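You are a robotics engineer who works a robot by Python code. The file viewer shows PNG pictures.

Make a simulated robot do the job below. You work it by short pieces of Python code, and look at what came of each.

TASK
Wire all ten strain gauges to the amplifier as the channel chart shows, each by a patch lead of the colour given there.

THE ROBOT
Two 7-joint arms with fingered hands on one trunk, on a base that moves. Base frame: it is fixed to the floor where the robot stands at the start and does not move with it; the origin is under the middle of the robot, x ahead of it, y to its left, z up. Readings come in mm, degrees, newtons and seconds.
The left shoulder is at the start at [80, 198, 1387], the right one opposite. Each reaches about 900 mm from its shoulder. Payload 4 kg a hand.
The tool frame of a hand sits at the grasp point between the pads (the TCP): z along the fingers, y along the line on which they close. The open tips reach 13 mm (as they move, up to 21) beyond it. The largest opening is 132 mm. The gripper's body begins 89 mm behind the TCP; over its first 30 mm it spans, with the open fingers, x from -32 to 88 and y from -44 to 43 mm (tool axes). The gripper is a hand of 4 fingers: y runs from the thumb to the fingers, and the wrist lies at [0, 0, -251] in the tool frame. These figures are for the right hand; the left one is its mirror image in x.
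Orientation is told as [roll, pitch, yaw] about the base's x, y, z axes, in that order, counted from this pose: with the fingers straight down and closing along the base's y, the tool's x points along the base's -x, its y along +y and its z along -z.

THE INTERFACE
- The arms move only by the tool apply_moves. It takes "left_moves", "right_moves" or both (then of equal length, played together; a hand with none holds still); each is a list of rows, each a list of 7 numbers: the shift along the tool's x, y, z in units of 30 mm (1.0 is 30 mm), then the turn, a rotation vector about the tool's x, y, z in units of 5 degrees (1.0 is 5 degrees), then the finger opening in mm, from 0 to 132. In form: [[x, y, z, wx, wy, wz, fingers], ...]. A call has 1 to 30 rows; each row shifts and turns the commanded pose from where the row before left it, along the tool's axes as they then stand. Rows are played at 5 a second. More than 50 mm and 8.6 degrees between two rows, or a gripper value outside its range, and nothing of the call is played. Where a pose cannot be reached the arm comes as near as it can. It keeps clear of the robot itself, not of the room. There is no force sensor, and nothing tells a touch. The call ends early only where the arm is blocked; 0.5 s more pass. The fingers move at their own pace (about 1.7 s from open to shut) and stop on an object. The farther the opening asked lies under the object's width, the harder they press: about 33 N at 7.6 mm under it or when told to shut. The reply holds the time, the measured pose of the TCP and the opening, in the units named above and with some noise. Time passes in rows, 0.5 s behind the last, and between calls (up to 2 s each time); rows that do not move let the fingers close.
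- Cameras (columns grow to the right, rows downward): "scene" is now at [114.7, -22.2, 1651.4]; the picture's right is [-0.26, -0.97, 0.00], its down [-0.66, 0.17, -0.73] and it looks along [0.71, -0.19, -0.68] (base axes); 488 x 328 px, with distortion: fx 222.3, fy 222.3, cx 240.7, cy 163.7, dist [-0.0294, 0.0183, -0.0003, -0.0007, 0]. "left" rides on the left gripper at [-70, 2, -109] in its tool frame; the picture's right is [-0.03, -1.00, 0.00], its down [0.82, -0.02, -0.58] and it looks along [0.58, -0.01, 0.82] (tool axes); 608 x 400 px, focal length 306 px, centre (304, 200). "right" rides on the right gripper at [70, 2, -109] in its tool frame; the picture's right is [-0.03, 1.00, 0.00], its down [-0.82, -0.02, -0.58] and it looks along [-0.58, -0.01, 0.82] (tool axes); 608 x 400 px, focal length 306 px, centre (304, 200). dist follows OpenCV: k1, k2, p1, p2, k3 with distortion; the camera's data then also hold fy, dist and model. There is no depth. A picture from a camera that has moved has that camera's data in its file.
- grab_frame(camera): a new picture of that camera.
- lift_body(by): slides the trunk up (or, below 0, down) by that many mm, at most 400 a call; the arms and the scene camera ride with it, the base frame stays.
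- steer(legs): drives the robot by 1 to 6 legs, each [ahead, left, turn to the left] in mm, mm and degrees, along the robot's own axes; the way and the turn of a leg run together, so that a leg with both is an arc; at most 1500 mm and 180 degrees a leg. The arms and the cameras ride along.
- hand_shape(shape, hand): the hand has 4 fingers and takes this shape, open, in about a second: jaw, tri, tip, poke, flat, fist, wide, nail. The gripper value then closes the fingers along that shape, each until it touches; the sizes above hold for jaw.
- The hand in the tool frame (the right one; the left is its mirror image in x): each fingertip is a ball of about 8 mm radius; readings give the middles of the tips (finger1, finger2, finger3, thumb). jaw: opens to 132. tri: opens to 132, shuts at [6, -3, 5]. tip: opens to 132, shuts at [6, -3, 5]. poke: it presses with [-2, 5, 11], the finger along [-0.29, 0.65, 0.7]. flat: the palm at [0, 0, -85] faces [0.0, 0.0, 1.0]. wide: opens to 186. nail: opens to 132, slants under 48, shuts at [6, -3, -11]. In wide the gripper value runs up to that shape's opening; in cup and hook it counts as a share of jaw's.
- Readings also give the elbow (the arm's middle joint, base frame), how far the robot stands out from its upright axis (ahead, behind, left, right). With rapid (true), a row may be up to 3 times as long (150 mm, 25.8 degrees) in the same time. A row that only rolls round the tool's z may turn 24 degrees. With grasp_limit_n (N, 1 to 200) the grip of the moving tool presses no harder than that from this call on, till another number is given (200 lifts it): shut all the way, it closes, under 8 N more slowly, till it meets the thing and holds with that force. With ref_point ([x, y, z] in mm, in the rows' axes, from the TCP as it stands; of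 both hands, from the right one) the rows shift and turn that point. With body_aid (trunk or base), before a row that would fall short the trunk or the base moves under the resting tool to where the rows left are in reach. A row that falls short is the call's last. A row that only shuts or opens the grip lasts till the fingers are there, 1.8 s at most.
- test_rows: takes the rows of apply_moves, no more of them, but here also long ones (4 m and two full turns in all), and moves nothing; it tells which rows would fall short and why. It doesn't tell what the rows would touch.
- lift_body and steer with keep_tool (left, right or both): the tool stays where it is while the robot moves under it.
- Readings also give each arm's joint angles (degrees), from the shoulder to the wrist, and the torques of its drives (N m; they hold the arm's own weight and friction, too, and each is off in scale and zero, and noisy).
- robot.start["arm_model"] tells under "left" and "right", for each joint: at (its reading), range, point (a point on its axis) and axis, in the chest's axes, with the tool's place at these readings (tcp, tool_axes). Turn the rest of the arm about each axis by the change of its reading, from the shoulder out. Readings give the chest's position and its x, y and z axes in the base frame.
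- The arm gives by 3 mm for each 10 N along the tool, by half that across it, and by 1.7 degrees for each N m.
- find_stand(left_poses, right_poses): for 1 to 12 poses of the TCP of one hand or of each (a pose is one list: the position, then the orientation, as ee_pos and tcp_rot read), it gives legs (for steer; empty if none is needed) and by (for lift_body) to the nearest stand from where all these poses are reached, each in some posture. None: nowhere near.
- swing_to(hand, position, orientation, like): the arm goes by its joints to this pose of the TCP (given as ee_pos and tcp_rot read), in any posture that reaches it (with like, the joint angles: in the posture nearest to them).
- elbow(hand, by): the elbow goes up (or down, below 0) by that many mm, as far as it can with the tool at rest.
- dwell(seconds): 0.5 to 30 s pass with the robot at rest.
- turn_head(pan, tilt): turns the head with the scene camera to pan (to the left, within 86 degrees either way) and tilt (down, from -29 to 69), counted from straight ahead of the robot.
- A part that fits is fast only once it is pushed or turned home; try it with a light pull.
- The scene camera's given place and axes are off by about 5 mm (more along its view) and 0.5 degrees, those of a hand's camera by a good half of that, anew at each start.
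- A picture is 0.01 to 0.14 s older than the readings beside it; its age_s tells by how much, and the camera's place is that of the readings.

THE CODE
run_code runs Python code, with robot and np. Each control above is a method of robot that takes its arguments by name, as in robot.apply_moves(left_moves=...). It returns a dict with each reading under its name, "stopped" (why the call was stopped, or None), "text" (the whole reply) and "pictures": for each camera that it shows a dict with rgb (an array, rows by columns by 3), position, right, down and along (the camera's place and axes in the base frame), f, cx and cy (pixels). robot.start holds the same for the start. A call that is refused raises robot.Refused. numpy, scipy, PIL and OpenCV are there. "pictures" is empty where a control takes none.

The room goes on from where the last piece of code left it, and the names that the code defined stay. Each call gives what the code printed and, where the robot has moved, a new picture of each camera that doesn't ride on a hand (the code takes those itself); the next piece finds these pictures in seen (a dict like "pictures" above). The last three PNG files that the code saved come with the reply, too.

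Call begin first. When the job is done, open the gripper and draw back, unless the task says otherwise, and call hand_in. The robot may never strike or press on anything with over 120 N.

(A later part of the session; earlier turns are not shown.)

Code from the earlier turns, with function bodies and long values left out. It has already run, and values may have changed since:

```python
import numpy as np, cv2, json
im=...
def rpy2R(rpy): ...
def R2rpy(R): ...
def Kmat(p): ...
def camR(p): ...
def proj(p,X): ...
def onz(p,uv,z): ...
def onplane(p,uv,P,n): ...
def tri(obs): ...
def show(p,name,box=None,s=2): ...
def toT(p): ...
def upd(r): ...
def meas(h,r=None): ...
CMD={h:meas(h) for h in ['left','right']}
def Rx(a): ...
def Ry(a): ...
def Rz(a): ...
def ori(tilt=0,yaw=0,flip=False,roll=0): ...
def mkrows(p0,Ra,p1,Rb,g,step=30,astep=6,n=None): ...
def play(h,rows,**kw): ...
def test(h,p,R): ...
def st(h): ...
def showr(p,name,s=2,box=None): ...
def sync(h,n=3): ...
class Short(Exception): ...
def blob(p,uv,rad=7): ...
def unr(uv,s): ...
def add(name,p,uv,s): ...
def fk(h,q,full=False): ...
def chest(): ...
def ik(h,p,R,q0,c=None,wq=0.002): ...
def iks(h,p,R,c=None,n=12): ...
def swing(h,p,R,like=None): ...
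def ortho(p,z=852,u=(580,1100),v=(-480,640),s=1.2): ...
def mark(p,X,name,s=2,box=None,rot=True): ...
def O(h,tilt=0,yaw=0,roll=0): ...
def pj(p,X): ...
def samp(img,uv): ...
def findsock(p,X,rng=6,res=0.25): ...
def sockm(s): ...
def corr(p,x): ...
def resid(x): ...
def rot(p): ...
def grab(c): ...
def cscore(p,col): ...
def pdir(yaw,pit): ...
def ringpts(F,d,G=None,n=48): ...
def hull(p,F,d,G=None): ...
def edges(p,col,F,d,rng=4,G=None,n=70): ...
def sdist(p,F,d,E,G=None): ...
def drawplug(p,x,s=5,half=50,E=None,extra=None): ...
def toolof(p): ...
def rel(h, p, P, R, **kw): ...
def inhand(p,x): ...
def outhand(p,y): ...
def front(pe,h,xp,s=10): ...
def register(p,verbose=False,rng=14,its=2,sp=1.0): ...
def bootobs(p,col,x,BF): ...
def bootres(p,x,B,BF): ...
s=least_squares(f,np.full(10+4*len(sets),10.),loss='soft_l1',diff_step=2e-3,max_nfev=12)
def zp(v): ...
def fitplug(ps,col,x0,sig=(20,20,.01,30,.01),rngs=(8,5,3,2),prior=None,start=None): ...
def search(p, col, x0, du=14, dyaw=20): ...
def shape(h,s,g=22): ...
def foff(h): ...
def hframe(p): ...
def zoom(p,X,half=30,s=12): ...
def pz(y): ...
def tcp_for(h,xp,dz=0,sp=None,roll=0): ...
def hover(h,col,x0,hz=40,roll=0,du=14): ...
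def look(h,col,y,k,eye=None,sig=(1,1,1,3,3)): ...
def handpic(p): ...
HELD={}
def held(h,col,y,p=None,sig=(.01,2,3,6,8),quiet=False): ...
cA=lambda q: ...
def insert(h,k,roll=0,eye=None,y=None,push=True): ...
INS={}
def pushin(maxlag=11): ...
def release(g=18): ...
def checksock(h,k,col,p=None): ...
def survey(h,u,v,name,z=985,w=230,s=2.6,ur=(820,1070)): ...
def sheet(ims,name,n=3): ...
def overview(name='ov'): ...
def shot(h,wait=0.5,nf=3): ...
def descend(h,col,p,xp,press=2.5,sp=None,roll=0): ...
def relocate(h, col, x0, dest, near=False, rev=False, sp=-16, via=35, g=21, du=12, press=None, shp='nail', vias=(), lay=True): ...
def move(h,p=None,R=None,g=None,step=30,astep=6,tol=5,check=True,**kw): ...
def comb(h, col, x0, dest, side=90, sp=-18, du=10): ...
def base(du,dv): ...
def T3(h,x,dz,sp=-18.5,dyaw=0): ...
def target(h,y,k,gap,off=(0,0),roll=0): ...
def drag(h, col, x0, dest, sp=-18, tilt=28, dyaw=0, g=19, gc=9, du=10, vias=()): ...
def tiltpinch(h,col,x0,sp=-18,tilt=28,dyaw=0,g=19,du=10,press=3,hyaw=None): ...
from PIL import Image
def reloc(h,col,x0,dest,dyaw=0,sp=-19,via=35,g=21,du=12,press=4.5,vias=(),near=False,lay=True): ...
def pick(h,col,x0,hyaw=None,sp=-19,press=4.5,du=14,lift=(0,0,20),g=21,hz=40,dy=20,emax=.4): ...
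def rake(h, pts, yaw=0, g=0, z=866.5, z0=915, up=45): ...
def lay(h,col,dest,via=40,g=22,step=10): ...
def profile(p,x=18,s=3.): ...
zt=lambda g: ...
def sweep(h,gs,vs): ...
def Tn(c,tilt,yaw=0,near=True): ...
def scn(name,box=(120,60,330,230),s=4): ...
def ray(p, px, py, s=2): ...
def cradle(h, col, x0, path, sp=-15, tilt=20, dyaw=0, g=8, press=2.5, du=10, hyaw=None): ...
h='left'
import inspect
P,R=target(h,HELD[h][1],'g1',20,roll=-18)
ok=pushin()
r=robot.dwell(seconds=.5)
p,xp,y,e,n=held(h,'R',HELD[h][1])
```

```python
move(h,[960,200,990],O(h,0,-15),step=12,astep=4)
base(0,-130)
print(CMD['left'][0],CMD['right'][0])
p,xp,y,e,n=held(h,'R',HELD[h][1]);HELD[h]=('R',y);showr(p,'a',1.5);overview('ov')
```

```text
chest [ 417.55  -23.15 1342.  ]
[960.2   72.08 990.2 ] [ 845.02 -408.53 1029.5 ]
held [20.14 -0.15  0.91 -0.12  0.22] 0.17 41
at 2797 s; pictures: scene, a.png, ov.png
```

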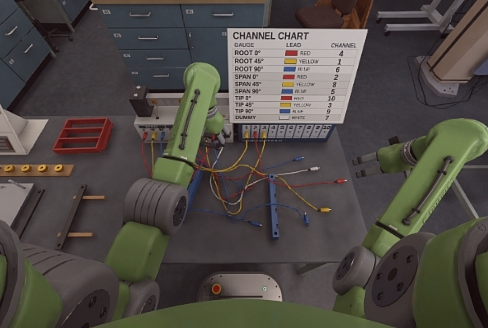

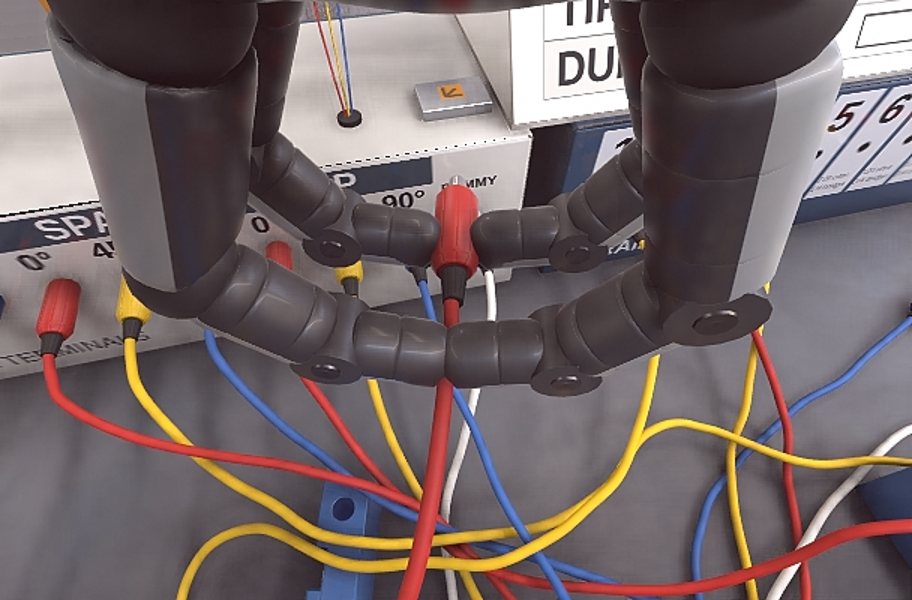

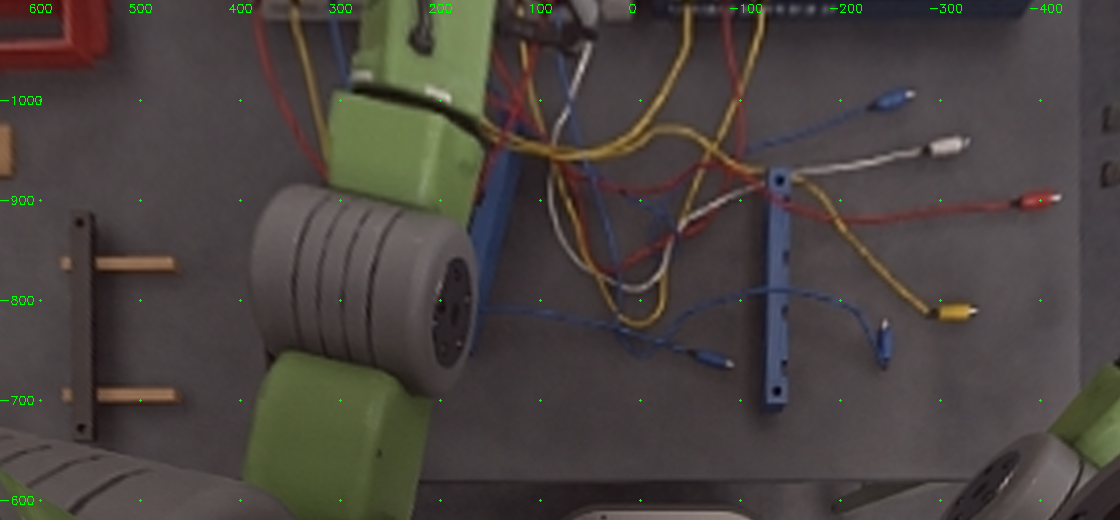

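```python
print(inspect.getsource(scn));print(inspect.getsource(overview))
s=scn() if True else None
import cv2
im=s['rgb'];crop=cv2.resize(im[240:328,180:380],None,fx=6,fy=6,interpolation=cv2.INTER_CUBIC)
from PIL import Image
Image.fromarray(np.clip(crop*1.5,0,255).astype('uint8')).save('a.png')
P,R=target(h,HELD[h][1],'c4',-12,roll=18)
print(robot.test_rows(left_moves=mkrows(*CMD[h],P,R,0,n=10))['text'])
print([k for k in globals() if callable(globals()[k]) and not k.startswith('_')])
```

```text
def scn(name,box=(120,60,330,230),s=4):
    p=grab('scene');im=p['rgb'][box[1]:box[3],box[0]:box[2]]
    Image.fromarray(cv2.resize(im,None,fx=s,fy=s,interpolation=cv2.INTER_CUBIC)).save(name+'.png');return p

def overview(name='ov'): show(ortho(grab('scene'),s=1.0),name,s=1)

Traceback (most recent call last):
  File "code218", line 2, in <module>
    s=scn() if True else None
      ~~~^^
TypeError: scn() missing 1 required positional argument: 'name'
at 2797 s; pictures: none, as the robot has not moved
```

```python
s=scn('a',box=(180,240,380,328),s=6)
P,R=target(h,HELD[h][1],'c4',-12,roll=18)
print(robot.test_rows(left_moves=mkrows(*CMD[h],P,R,0,n=10))['text'])
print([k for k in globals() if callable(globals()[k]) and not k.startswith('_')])
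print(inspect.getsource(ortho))
```

```text
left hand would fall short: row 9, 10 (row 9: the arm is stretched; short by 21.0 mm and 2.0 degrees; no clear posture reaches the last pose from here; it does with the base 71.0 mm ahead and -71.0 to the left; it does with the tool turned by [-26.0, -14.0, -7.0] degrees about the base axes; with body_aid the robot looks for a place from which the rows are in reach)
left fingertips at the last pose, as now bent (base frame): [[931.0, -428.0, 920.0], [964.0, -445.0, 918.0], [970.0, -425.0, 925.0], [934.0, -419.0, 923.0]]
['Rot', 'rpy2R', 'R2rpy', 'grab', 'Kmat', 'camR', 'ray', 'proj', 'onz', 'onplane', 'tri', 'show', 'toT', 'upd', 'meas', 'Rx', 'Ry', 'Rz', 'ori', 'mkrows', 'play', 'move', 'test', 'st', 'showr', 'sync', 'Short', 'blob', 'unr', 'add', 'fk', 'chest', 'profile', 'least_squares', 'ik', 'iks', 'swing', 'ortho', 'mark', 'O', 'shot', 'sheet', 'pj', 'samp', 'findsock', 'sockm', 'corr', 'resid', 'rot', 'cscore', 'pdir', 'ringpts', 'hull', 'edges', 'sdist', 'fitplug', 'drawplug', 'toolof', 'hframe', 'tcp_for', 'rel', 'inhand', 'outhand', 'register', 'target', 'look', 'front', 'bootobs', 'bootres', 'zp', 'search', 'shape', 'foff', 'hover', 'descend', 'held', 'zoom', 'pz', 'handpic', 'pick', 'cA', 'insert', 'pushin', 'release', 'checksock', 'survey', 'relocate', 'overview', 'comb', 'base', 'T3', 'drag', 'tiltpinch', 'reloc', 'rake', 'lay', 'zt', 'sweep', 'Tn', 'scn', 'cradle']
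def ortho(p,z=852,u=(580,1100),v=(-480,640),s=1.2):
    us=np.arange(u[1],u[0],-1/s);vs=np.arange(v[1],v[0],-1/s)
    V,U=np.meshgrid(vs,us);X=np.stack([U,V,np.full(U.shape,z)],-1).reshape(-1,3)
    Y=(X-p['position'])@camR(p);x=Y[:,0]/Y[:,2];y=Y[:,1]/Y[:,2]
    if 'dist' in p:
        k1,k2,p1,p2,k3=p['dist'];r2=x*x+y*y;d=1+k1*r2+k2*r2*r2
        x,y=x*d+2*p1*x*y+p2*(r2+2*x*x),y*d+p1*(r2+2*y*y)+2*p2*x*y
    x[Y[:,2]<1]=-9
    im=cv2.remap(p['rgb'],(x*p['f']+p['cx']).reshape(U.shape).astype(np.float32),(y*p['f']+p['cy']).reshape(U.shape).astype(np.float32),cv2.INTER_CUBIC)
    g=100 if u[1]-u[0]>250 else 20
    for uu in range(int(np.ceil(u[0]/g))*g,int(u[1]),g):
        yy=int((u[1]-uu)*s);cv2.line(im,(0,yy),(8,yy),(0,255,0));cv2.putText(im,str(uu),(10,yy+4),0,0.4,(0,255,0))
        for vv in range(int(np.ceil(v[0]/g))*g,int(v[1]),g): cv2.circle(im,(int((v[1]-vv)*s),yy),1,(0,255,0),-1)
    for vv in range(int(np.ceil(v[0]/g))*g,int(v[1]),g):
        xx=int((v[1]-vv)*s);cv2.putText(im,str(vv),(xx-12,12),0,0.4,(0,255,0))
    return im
at 2797 s; pictures: scene, a.png
```

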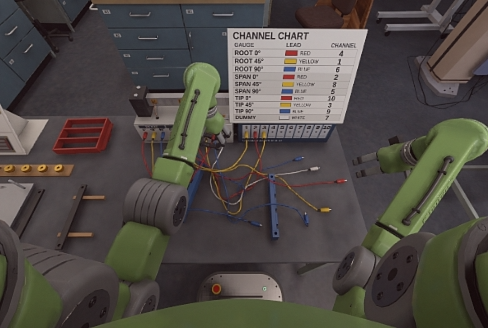

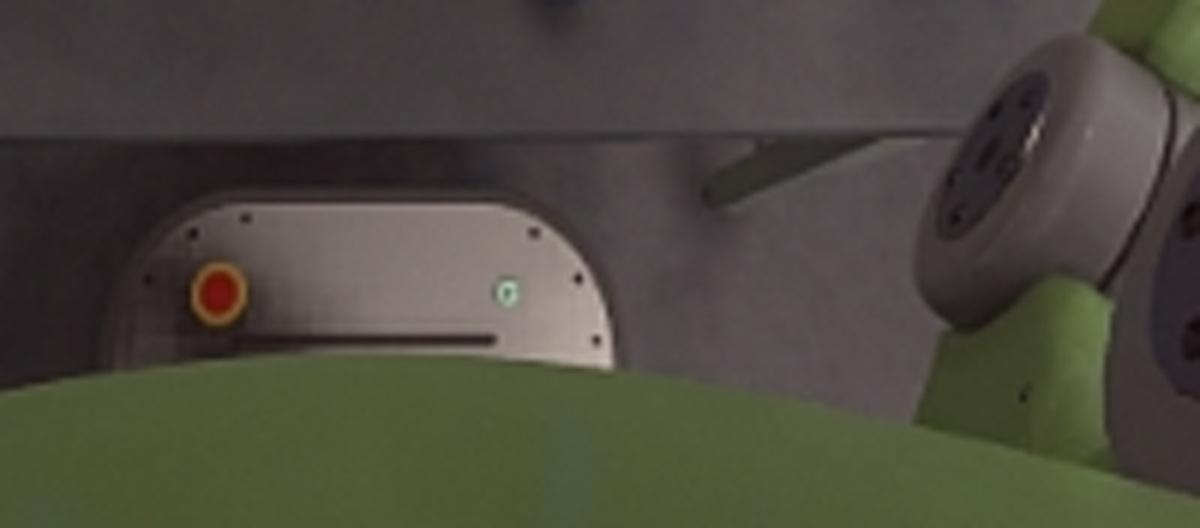

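```python
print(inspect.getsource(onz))
print('leg foot',onz(s,180+703/6,240+195/6,0),onz(s,180+715/6,240+207/6,0))
for z in (200,300,350):
    print(z,[onz(s,180+x/6,240+y/6,z).round() for x,y in ((500,188),(590,240),(620,350))])
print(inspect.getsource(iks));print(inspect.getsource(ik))
```

```text
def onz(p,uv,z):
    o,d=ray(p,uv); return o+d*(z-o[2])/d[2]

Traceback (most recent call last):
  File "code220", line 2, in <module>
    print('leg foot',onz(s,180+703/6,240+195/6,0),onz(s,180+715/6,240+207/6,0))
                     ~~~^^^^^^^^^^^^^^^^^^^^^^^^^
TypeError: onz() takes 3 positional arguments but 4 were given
at 2797 s; pictures: none, as the robot has not moved
```

```python
print('leg foot',onz(s,(180+703/6,240+195/6),0),onz(s,(180+715/6,240+207/6),0))
for z in (200,300,350):
    print(z,[onz(s,(180+x/6,240+y/6),z).round() for x,y in ((500,188),(590,240),(620,350))])
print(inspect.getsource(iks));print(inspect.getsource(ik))
```

```text
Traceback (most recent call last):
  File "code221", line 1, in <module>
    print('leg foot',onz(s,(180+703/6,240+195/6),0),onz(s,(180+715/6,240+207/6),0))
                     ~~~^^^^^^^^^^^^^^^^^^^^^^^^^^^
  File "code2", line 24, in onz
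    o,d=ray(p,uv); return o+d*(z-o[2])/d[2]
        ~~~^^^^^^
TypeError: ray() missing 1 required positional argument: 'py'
at 2797 s; pictures: none, as the robot has not moved
```

```python
def oz(p,x,y,z):
    r=ray(p,x,y)
    o,d=(r if isinstance(r,tuple) else (p['position'],r))
    return o+d*(z-o[2])/d[2]
print('leg foot',oz(s,180+703/6,240+195/6,0),oz(s,180+715/6,240+207/6,0))
for z in (200,300,350):
    print(z,[oz(s,180+x/6,240+y/6,z).round() for x,y in ((500,188),(590,240),(620,350))])
```

```text
leg foot [  732.25 -1455.23     0.  ] [  738.33 -1451.81     0.  ]
200 [array([  702., -1370.,   200.]), array([  725., -1340.,   200.]), array([  776., -1352.,   200.])]
300 [array([  689., -1273.,   300.]), array([  710., -1245.,   300.]), array([  757., -1256.,   300.])]
350 [array([  682., -1224.,   350.]), array([  703., -1197.,   350.]), array([  748., -1208.,   350.])]
at 2797 s; pictures: none, as the robot has not moved
```

```python
def oz(p,x,y,z):
    d=p['along']+p['right']*(x-p['cx'])/p['f']+p['down']*(y-p['cy'])/p['f'];o=p['position']
    return o+d*(z-o[2])/d[2]
print('leg foot',oz(s,180+703/6,240+195/6,0),oz(s,180+715/6,240+207/6,0))
for z in (200,300,350):
    print(z,[oz(s,180+x/6,240+y/6,z).round() for x,y in ((500,188),(590,240),(620,350))])
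```

```text
leg foot [ 679.22 -386.48    0.  ] [ 667.61 -397.71    0.  ]
200 [array([ 666., -151.,  200.]), array([ 622., -231.,  200.]), array([ 535., -250.,  200.])]
300 [array([ 655., -141.,  300.]), array([ 615., -216.,  300.]), array([ 534., -234.,  300.])]
350 [array([ 650., -137.,  350.]), array([ 611., -209.,  350.]), array([ 533., -225.,  350.])]
at 2797 s; pictures: none, as the robot has not moved
```

```python
move(h,[965,60,985],O(h,0,-20),step=12,astep=4)
base(8,-100)
print(CMD['left'][0],CMD['right'][0])
p,xp,y,e,n=held(h,'R',HELD[h][1]);HELD[h]=('R',y);showr(p,'a',1.5);overview('ov')
P,R=target(h,HELD[h][1],'c4',-14,roll=18)
print(robot.test_rows(left_moves=mkrows(*CMD[h],P,R,0,n=10))['text'])
```

```text
chest [ 425.91 -122.21 1342.6 ]
[972.13 -39.69 984.5 ] [ 852.08 -508.49 1030.2 ]
held [20.14 -0.16  0.92 -0.02  0.22] 0.12 39
every row is in reach
left fingertips at the last pose, as now bent (base frame): [[934.0, -429.0, 920.0], [966.0, -445.0, 919.0], [972.0, -425.0, 926.0], [936.0, -419.0, 923.0]]
at 2804 s; pictures: scene, a.png, ov.png
```

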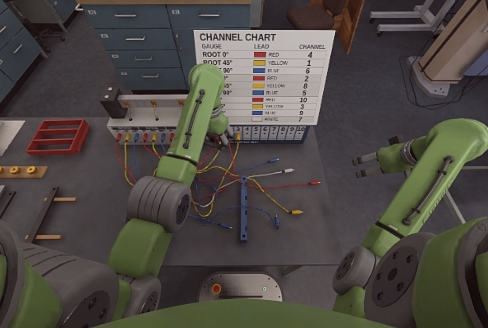

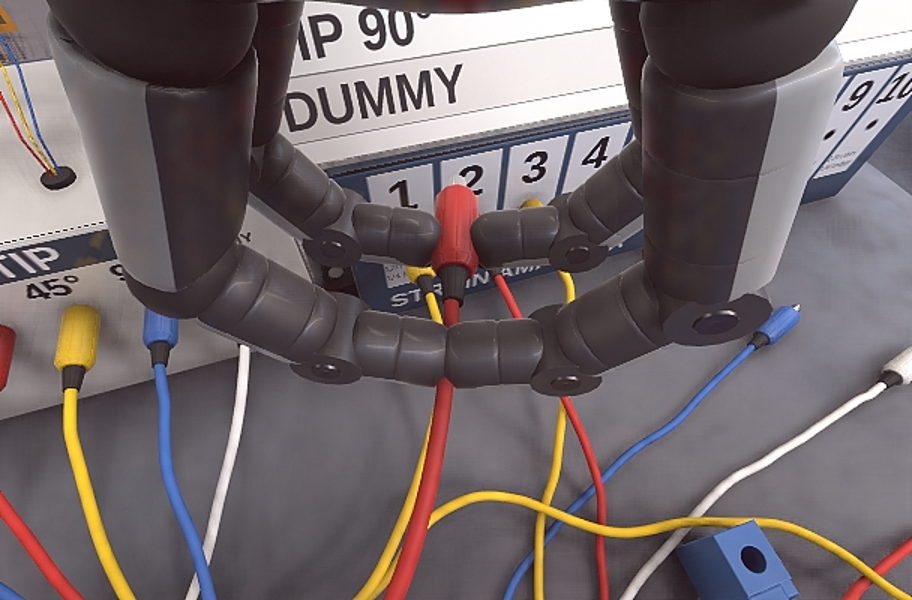

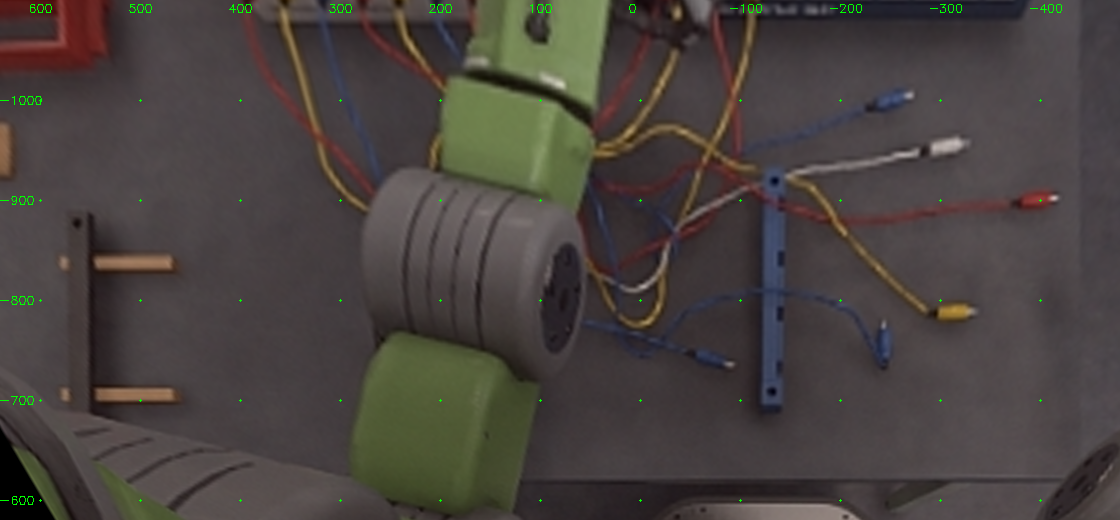

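```python
P,R=target(h,HELD[h][1],'c4',20,roll=18)
move(h,[980,-110,980],O(h,0,-10,10),step=12,astep=4)
p,xp,y,e,n=held(h,'R',HELD[h][1]);HELD[h]=('R',y)
insert(h,'c4',roll=18,push=False)
showr(INS['p'],'a',2);overview('ov')
```

```text
held [20.14 -0.15  0.94 -0.4   0.22] 0.2 40
held [20.14 -0.22  0.77 -0.29 -0.43] 0.14 41
 tip [-7.64  0.52  0.41] [ 0.1 -0.3] 25
 tip [-2.71  0.19 -0.26] [ 0.  -0.3] 22
 tip [-1.96 -0.1   0.73] [ 0.  -0.2] 23
 tip [-2.01 -0.09  0.68] [ 0.1 -0.4] 23
at 2815 s; pictures: scene, a.png, ov.png
```

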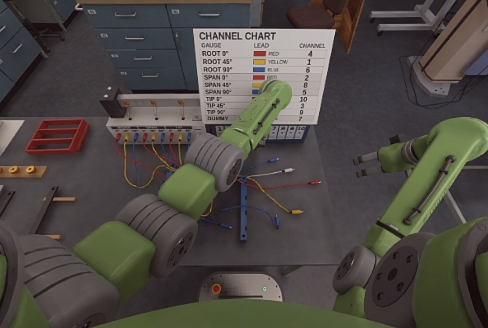

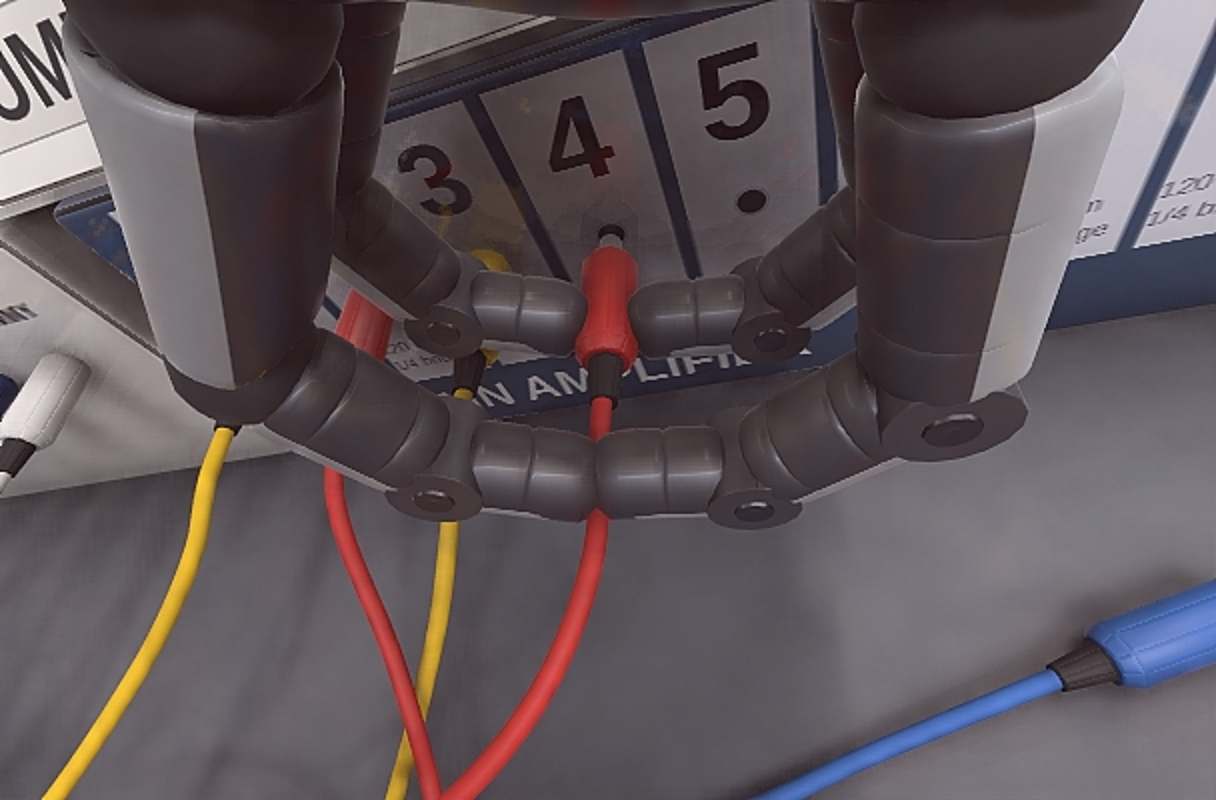

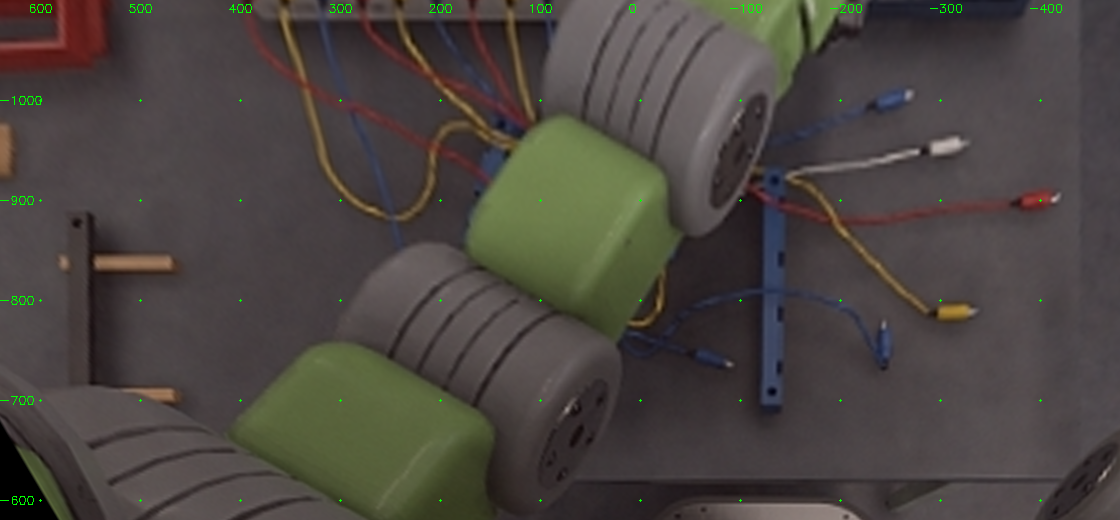

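```python
move(h,CMD[h][0]-np.r_[0,INS['t'][1:]]*.7)
ok=pushin();print(ok)
if ok:
    p,xp=release();showr(p,'a',2)
```

```text
dep 1.4 lag -1.4 tip [1.4 0.  0.1] ang [-0.2  0.5] inh [20.1 -0.3  1.  -0.4  0.2] 0.17 41 22
  dep 2.3 lag -0.3 tip [2.3 0.  0.1] ang [-0.1 -0.1] inh [20.1 -0.3  0.9 -0.4 -0.3] 0.16 41 23
  dep 3.6 lag 0.5 tip [ 3.5 -0.   0.1] ang [-0.1  0.4] inh [20.1 -0.2  1.  -0.4  0.1] 0.2 41 21
  dep 4.7 lag 1.3 tip [4.7 0.  0. ] ang [-0.1  0.4] inh [20.1 -0.1  0.9 -0.3  0.1] 0.19 42 22
  dep 5.9 lag 2.1 tip [ 5.9 -0.  -0. ] ang [-0.1  0.6] inh [20.1 -0.   0.8 -0.2  0.3] 0.19 42 21
  dep 9.4 lag 0.5 tip [ 9.5  0.1 -0.1] ang [0.3 0.3] inh [20.1  0.   0.6 -0.  -0.1] 0.19 42 19
  dep 10.1 lag 1.3 tip [10.2  0.1 -0.1] ang [-0.3  0.5] inh [20.1 -0.1  0.7 -0.3  0.3] 0.2 42 21
  dep 10.0 lag 2.7 tip [10.3  0.1 -0.2] ang [-0.2  0.3] inh [20.1 -0.1  0.6 -0.3  0.1] 0.24 42 22
True
  after pull dep 10.0
c4 R face-socket [-0.19  0.02 -0.  ] [0.1 0.1] 0.09 55 31
at 2829 s; pictures: scene, ins.png, a.png
```

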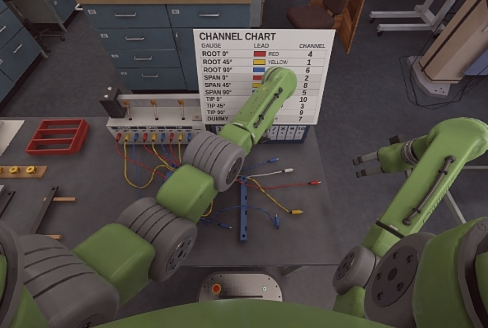

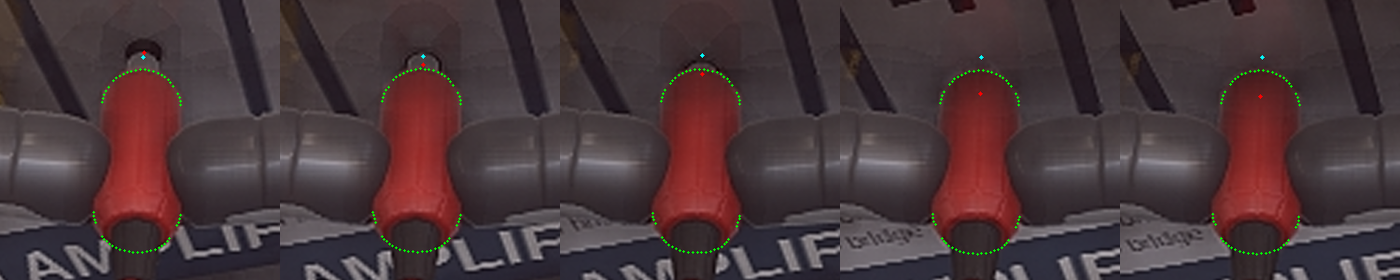

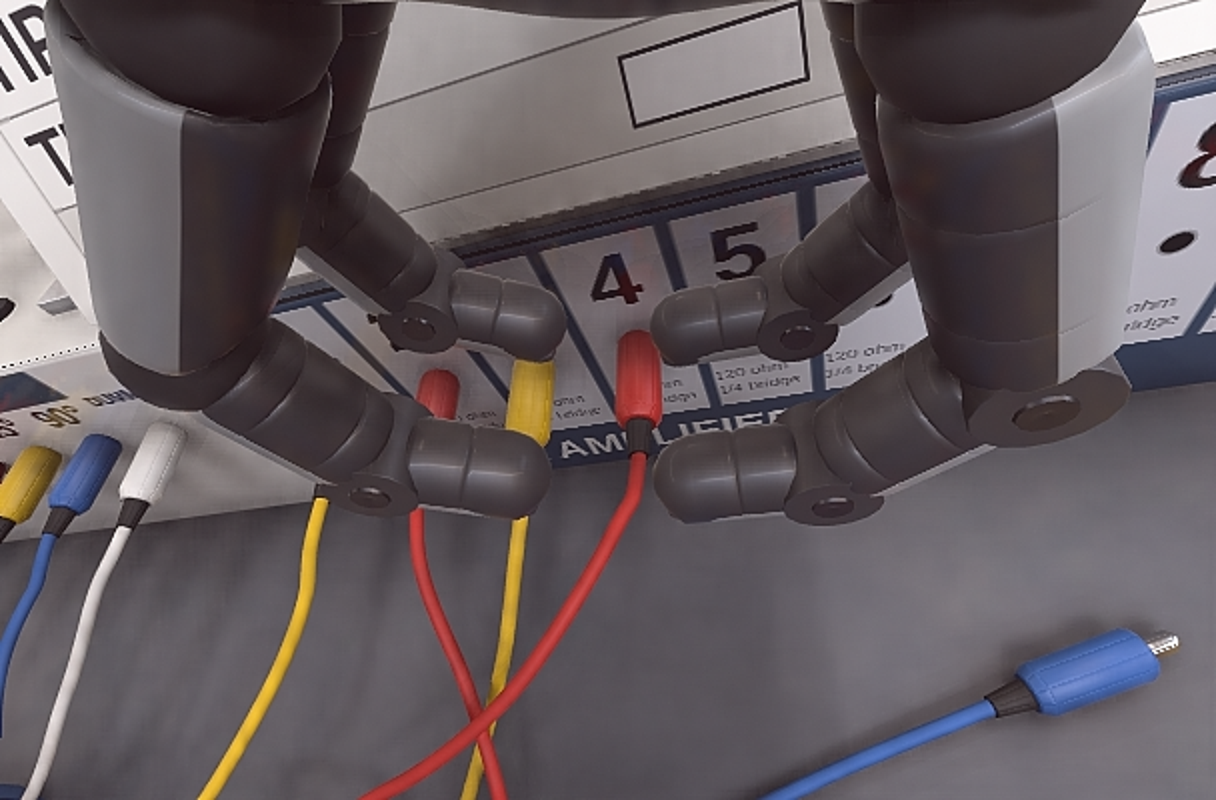

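```python
move(h,CMD[h][0]+[-40,0,45],step=15)
move(h,[900,20,1040],O(h,0),g=60,step=25)
base(-5,100)
move(h,[880,300,1050],O(h,15),step=30)
h='right';print(CMD[h][0])
shape(h,'jaw',132)
p=survey(h,900,-210,'s',z=1010,w=230,s=2.4,ur=(800,1070));showr(p,'a',2);overview('ov')
```

```text
Traceback (most recent call last):
  File "code227", line 2, in <module>
    move(h,[900,20,1040],O(h,0),g=60,step=25)
    ~~~~^^^^^^^^^^^^^^^^^^^^^^^^^^^^^^^^^^^^^
  File "code84", line 9, in move
    if 'every row is in reach' not in t: raise Short(t)
                                         ^^^^^^^^^^^^^^
Short: left hand would fall short: row 8 (row 8: joint 3, 6 at its end (1 is at the shoulder); short by 10.0 mm and 1.0 degrees; the last pose is in reach with the trunk moved by 50.0 mm; with body_aid the robot looks for a place from which the rows are in reach)
left fingertips at the last pose, as now bent (base frame): [[848.0, -242.0, 1050.0], [883.0, -252.0, 1050.0], [892.0, -219.0, 1050.0], [856.0, -209.0, 1050.0]]
at 2831 s; pictures: scene
```

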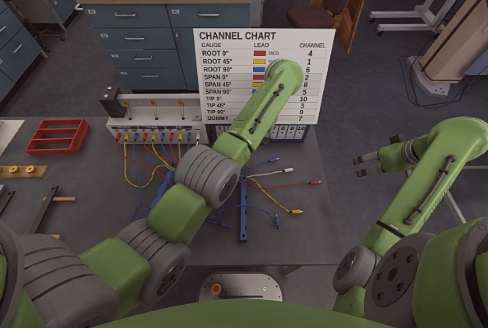

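```python
move(h,[945,20,1015],O(h,0),g=60,step=25)
base(-5,100)
move(h,[920,330,1020],O(h,10),step=30)
h='right';print(CMD[h][0])
shape(h,'jaw',132)
p=survey(h,920,-210,'s',z=1010,w=230,s=2.4,ur=(800,1070));showr(p,'a',2);overview('ov')
```

```text
chest [ 419.94  -22.05 1339.1 ]
[ 847.35 -407.96 1029.7 ]
at 2842 s; pictures: scene, s.png, a.png, ov.png
```

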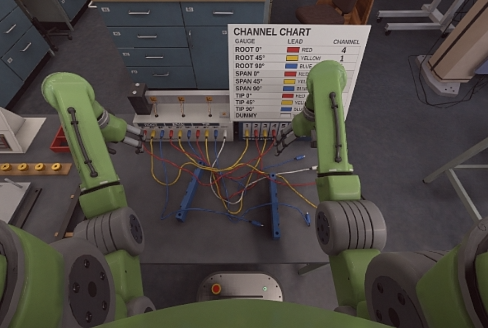

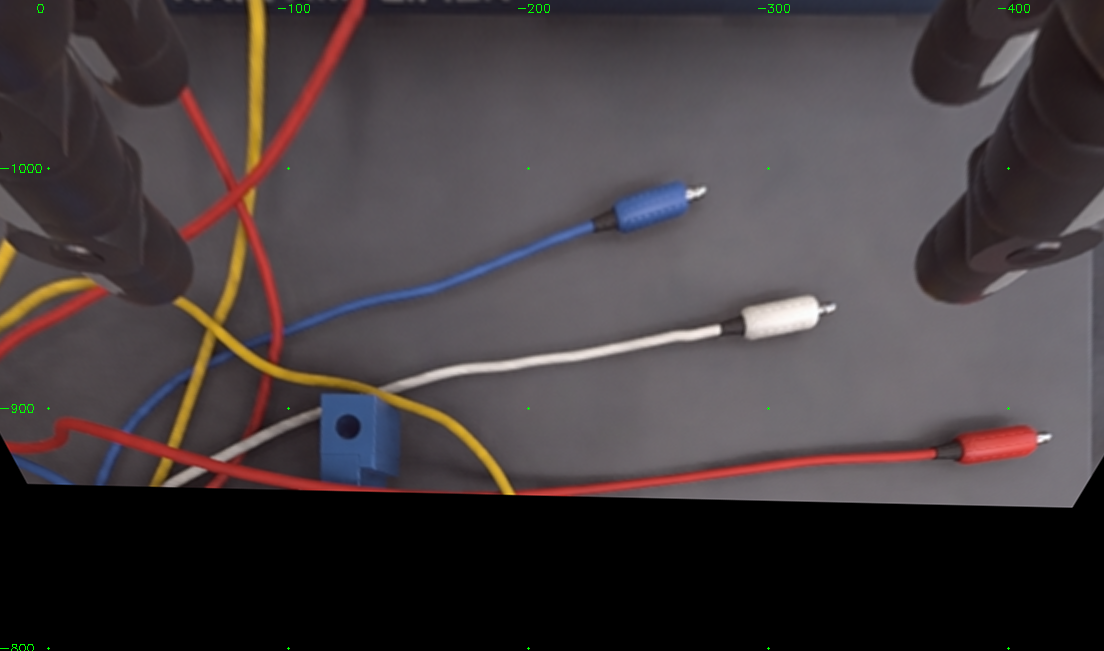

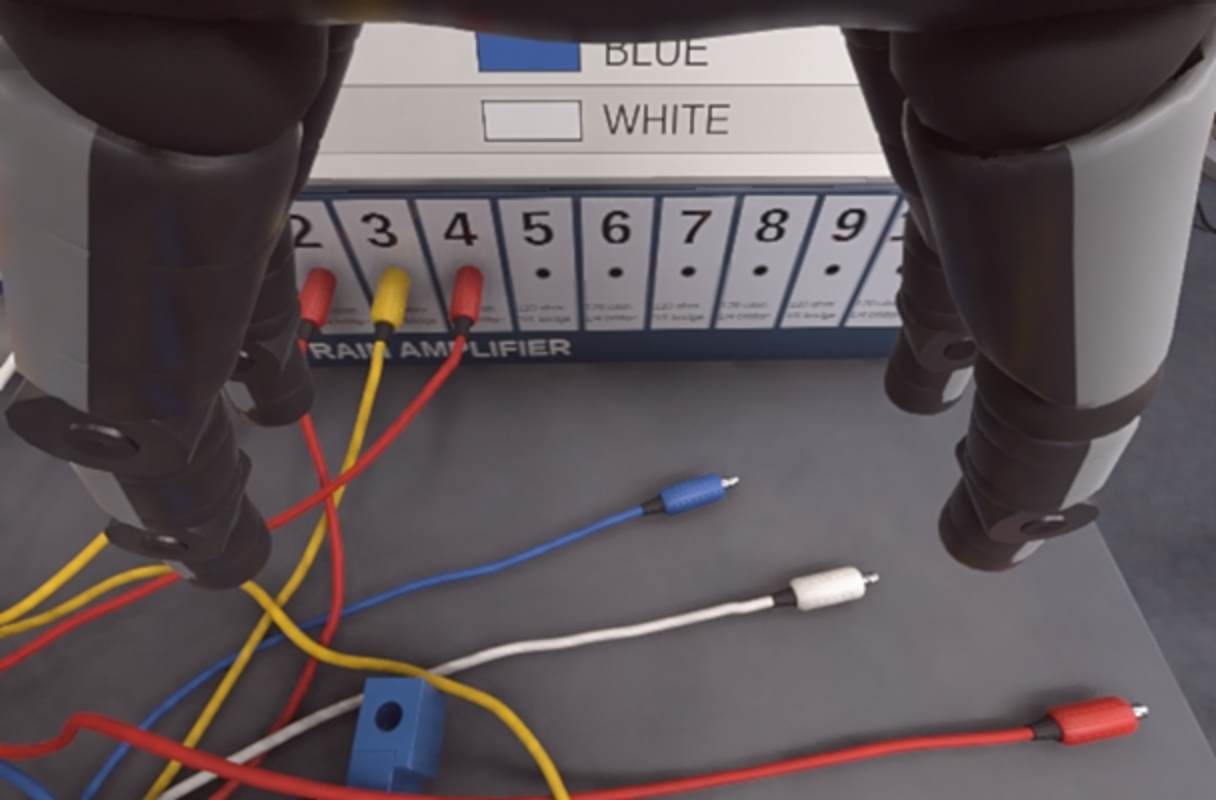

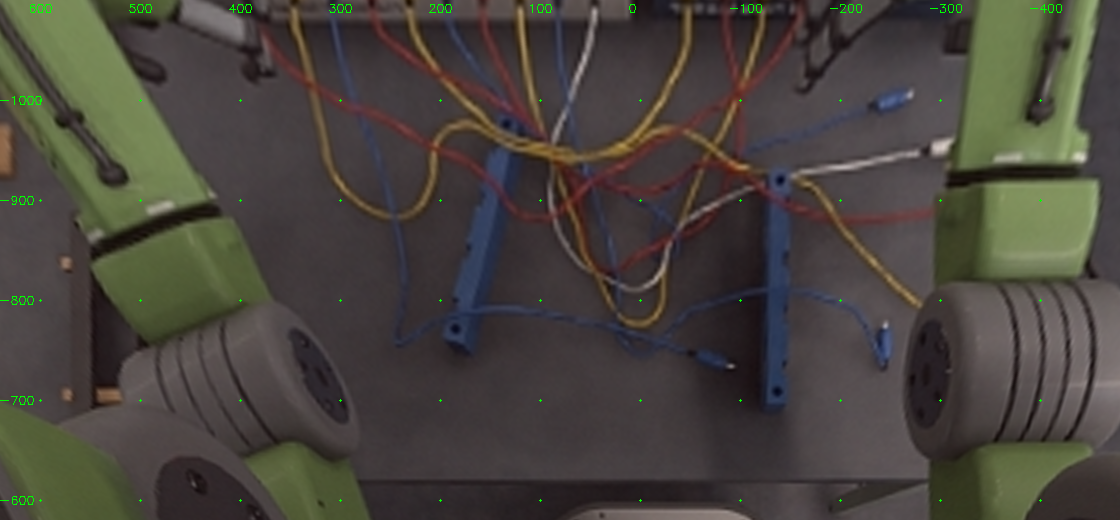

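```python
y=pick(h,'B',[988,-266,-75],hz=45)
```

```text
hover [ 988.02 -264.51  857.92  -72.7    -0.  ] 0.08 59 20
down 0.21 57 0 [18.54  0.18  0.83  0.33 -0.08]
held [18.54 -0.1   3.31  0.95  0.47] 0.2 44
free fit [19.15 -0.12  2.82  0.96  1.01]
held [18.91 -0.11  3.02  0.97  0.8 ] 0.18 44
seat 2.8
at 2860 s; pictures: scene, pick.png
```

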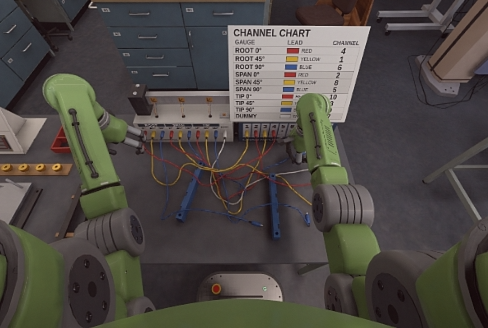

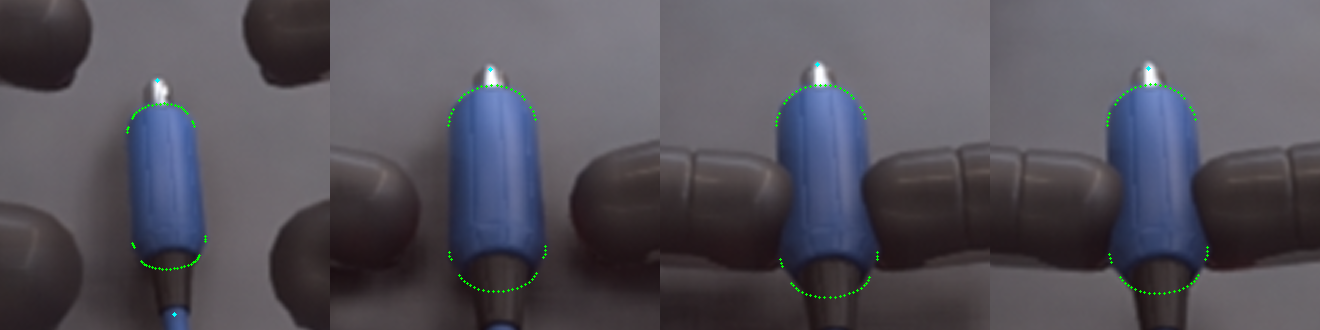

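```python
move(h,[975,-225,925],O(h,0,-50),step=10,astep=4)
p,xp,y,e,n=held(h,'B',HELD[h][1]);print(pz(y))
move(h,[980,-205,955],O(h,0,-15,10),step=10,astep=4)
p,xp,y,e,n=held(h,'B',y);print(pz(y));HELD[h]=('B',y);showr(p,'a',2)
```

```text
held [18.91 -0.16  3.    0.99  0.74] 0.13 43
2.7618498733728964
held [18.91 -0.08  2.83  1.2   0.5 ] 0.23 44
2.660609299581284
at 2865 s; pictures: scene, a.png
```

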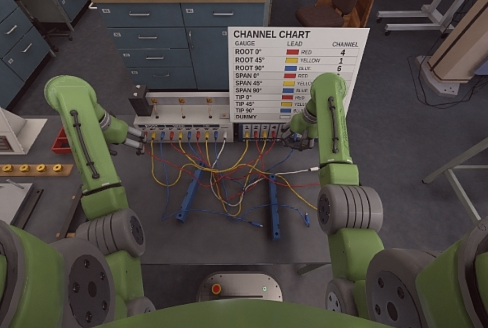

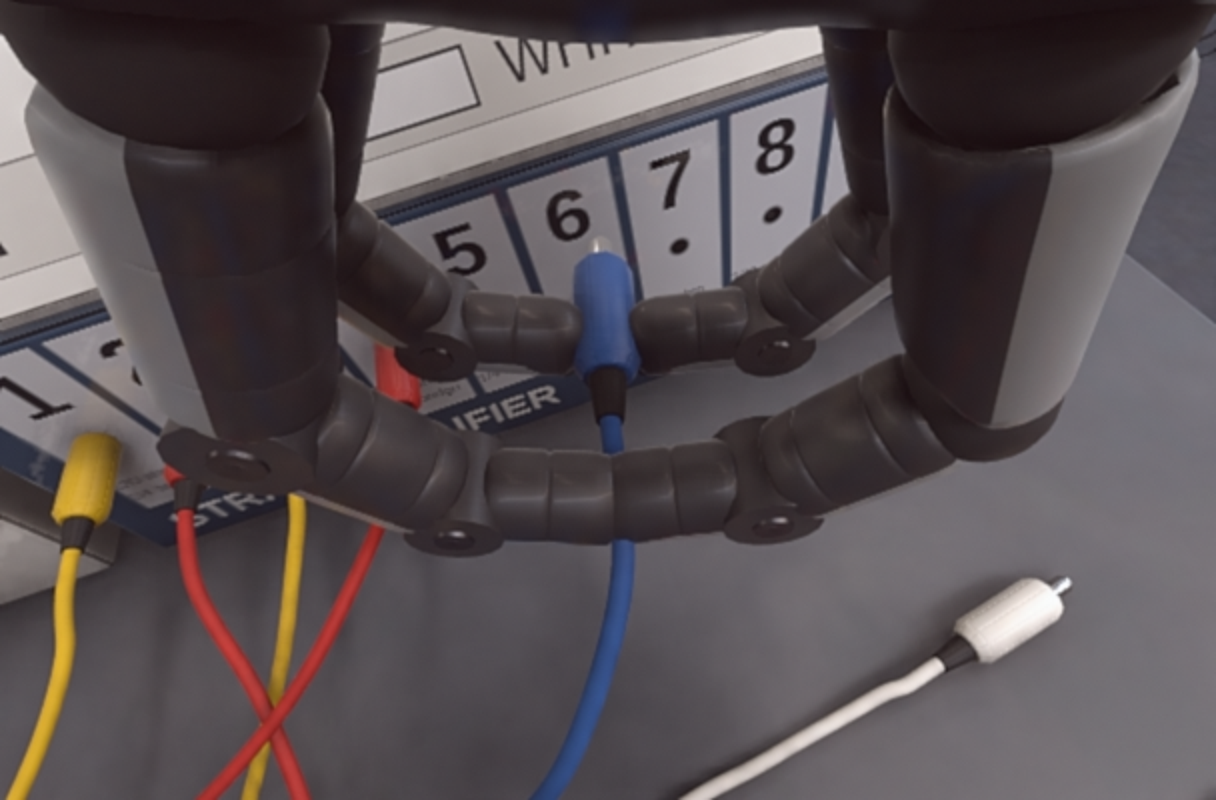

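```python
P,R=target(h,HELD[h][1],'c5',20,roll=18);up=R@O(h).T@[0,0,1.]
move(h,P+30*up+[-3,0,0],R,step=10,astep=4)
insert(h,'c5',roll=18,push=False)
showr(INS['p'],'a',2);sheet(INS['ims'],'ins',1)
```

```text
held [18.91 -0.12  2.95  0.94  0.7 ] 0.18 45
 tip [-7.61 -0.48  0.25] [-0.1  0.1] 21
 tip [-3.05 -0.09  0.17] [-0.  -0.1] 22
 tip [-1.    0.11  0.21] [-0.  -0.2] 19
at 2872 s; pictures: scene, a.png, ins.png
```

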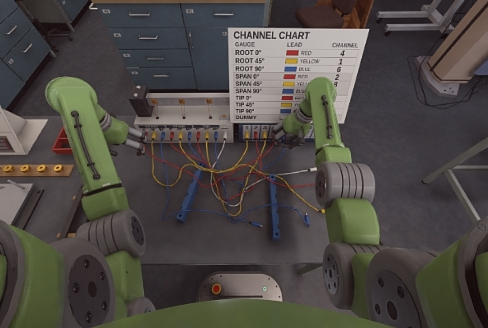

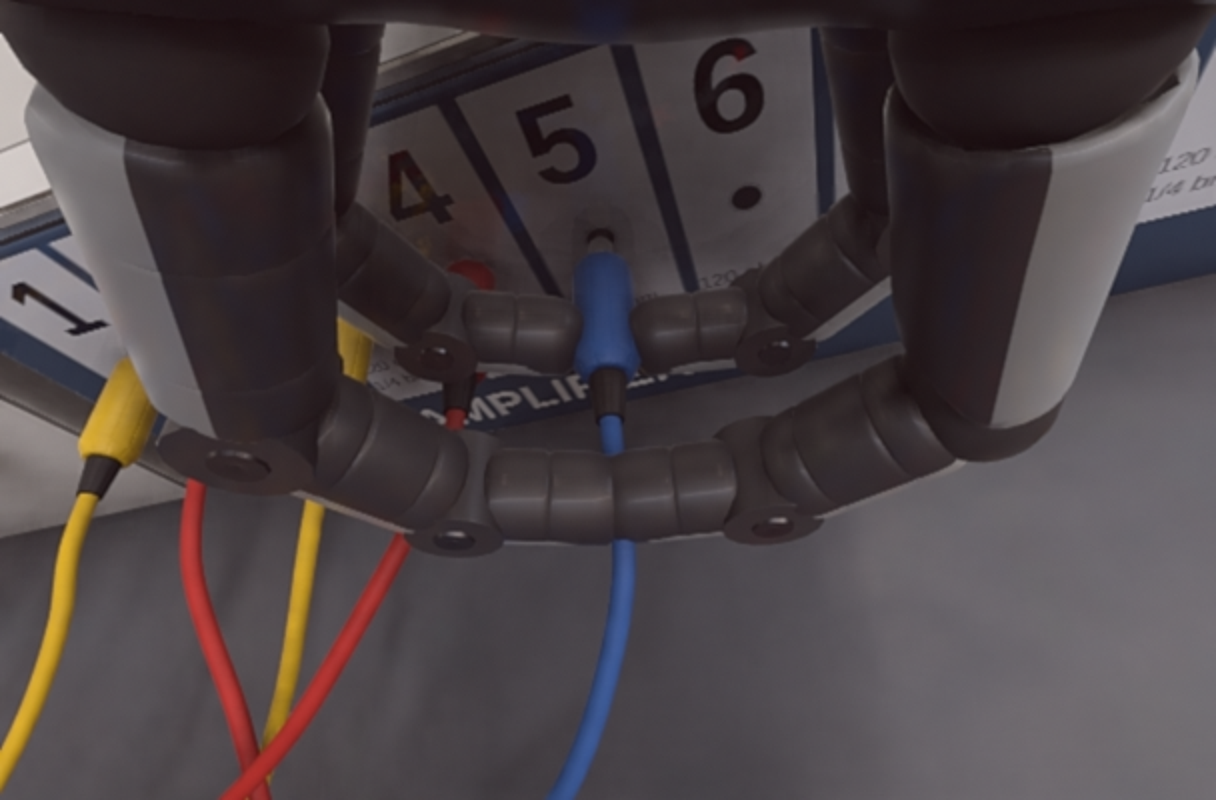

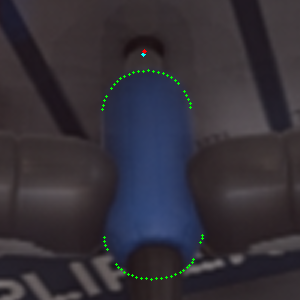

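```python
ok=pushin();print(ok)
if ok:
    p,xp=release();showr(p,'a',2)
```

```text
dep 0.6 lag 0.4 tip [0.6 0.1 0.2] ang [-0.1  0.3] inh [18.9 -0.1  3.   1.   1.1] 0.19 44 17
  dep 1.9 lag 1.1 tip [1.9 0.1 0.2] ang [-0.3  0. ] inh [18.9 -0.2  2.8  0.8  1. ] 0.18 44 16
  dep 3.5 lag 1.6 tip [ 3.4 -0.   0.1] ang [-0.4  0.4] inh [18.9 -0.2  2.7  0.8  1.2] 0.26 47 17
  dep 4.2 lag 2.9 tip [ 4.1 -0.   0.1] ang [-0.4  1.1] inh [18.9 -0.1  2.9  1.   1.9] 0.26 45 18
  dep 5.4 lag 3.7 tip [5.3 0.2 0.1] ang [0.  1.1] inh [18.9  0.   2.7  1.4  1.8] 0.3 44 19
  dep 8.1 lag 3.0 tip [8.  0.  0.1] ang [-0.1  0.4] inh [18.9 -0.1  2.6  1.1  1.2] 0.23 45 21
  dep 9.4 lag 3.3 tip [9.2 0.2 0.2] ang [0.1 1.2] inh [18.9  0.   2.8  1.4  1.8] 0.19 44 20
  dep 9.8 lag 4.3 tip [9.7 0.3 0.2] ang [0.3 1.1] inh [18.9  0.1  2.6  1.7  1.6] 0.24 42 21
  dep 9.9 lag 5.6 tip [ 9.9  0.1 -0. ] ang [-0.2  1.2] inh [18.9 -0.   2.4  1.2  1.8] 0.27 42 21
True
  after pull dep 9.4
c5 B face-socket [-0.66 -0.   -0.  ] [-0.4 -0.1] 0.18 60 26
at 2886 s; pictures: scene, ins.png, a.png
```

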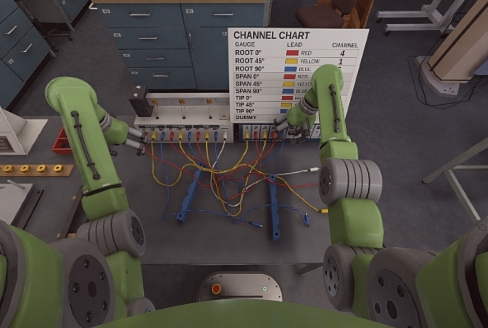

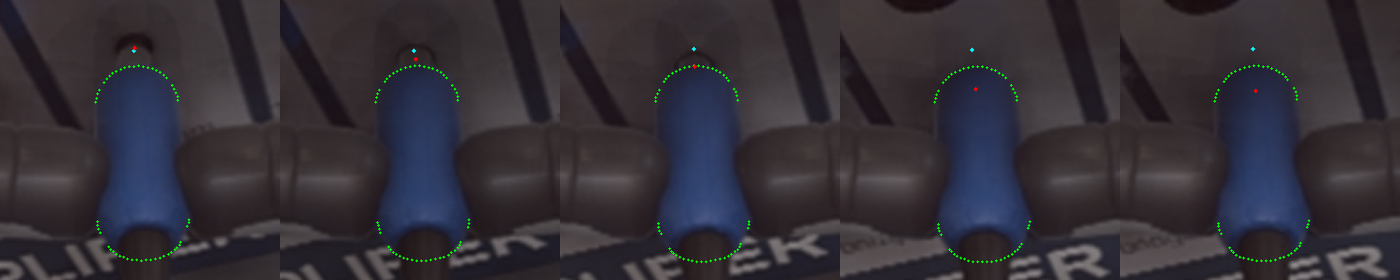

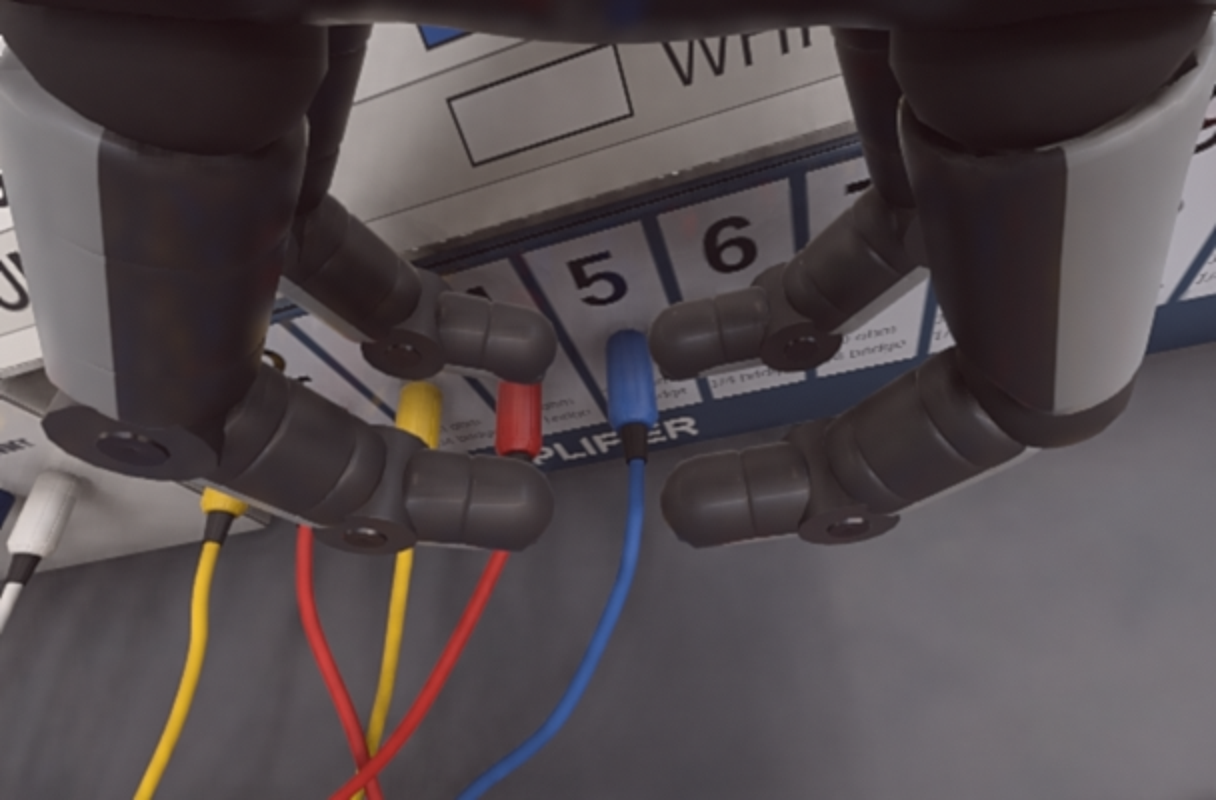

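```python
move(h,CMD[h][0]+[-40,0,45],step=15)
move(h,[930,-200,1010],O(h,0),g=60,step=25)
base(-190,40)
print(CMD['left'][0],CMD['right'][0])
p=survey(h,700,-70,'s',z=1000,w=210,s=2.6,ur=(640,900));showr(p,'a',2);overview('ov')
```

```text
chest [ 230.03   19.37 1331.3 ]
[ 727.88  371.13 1020.1 ] [ 738.28 -159.55 1011.3 ]
at 2894 s; pictures: scene, s.png, a.png, ov.png
```

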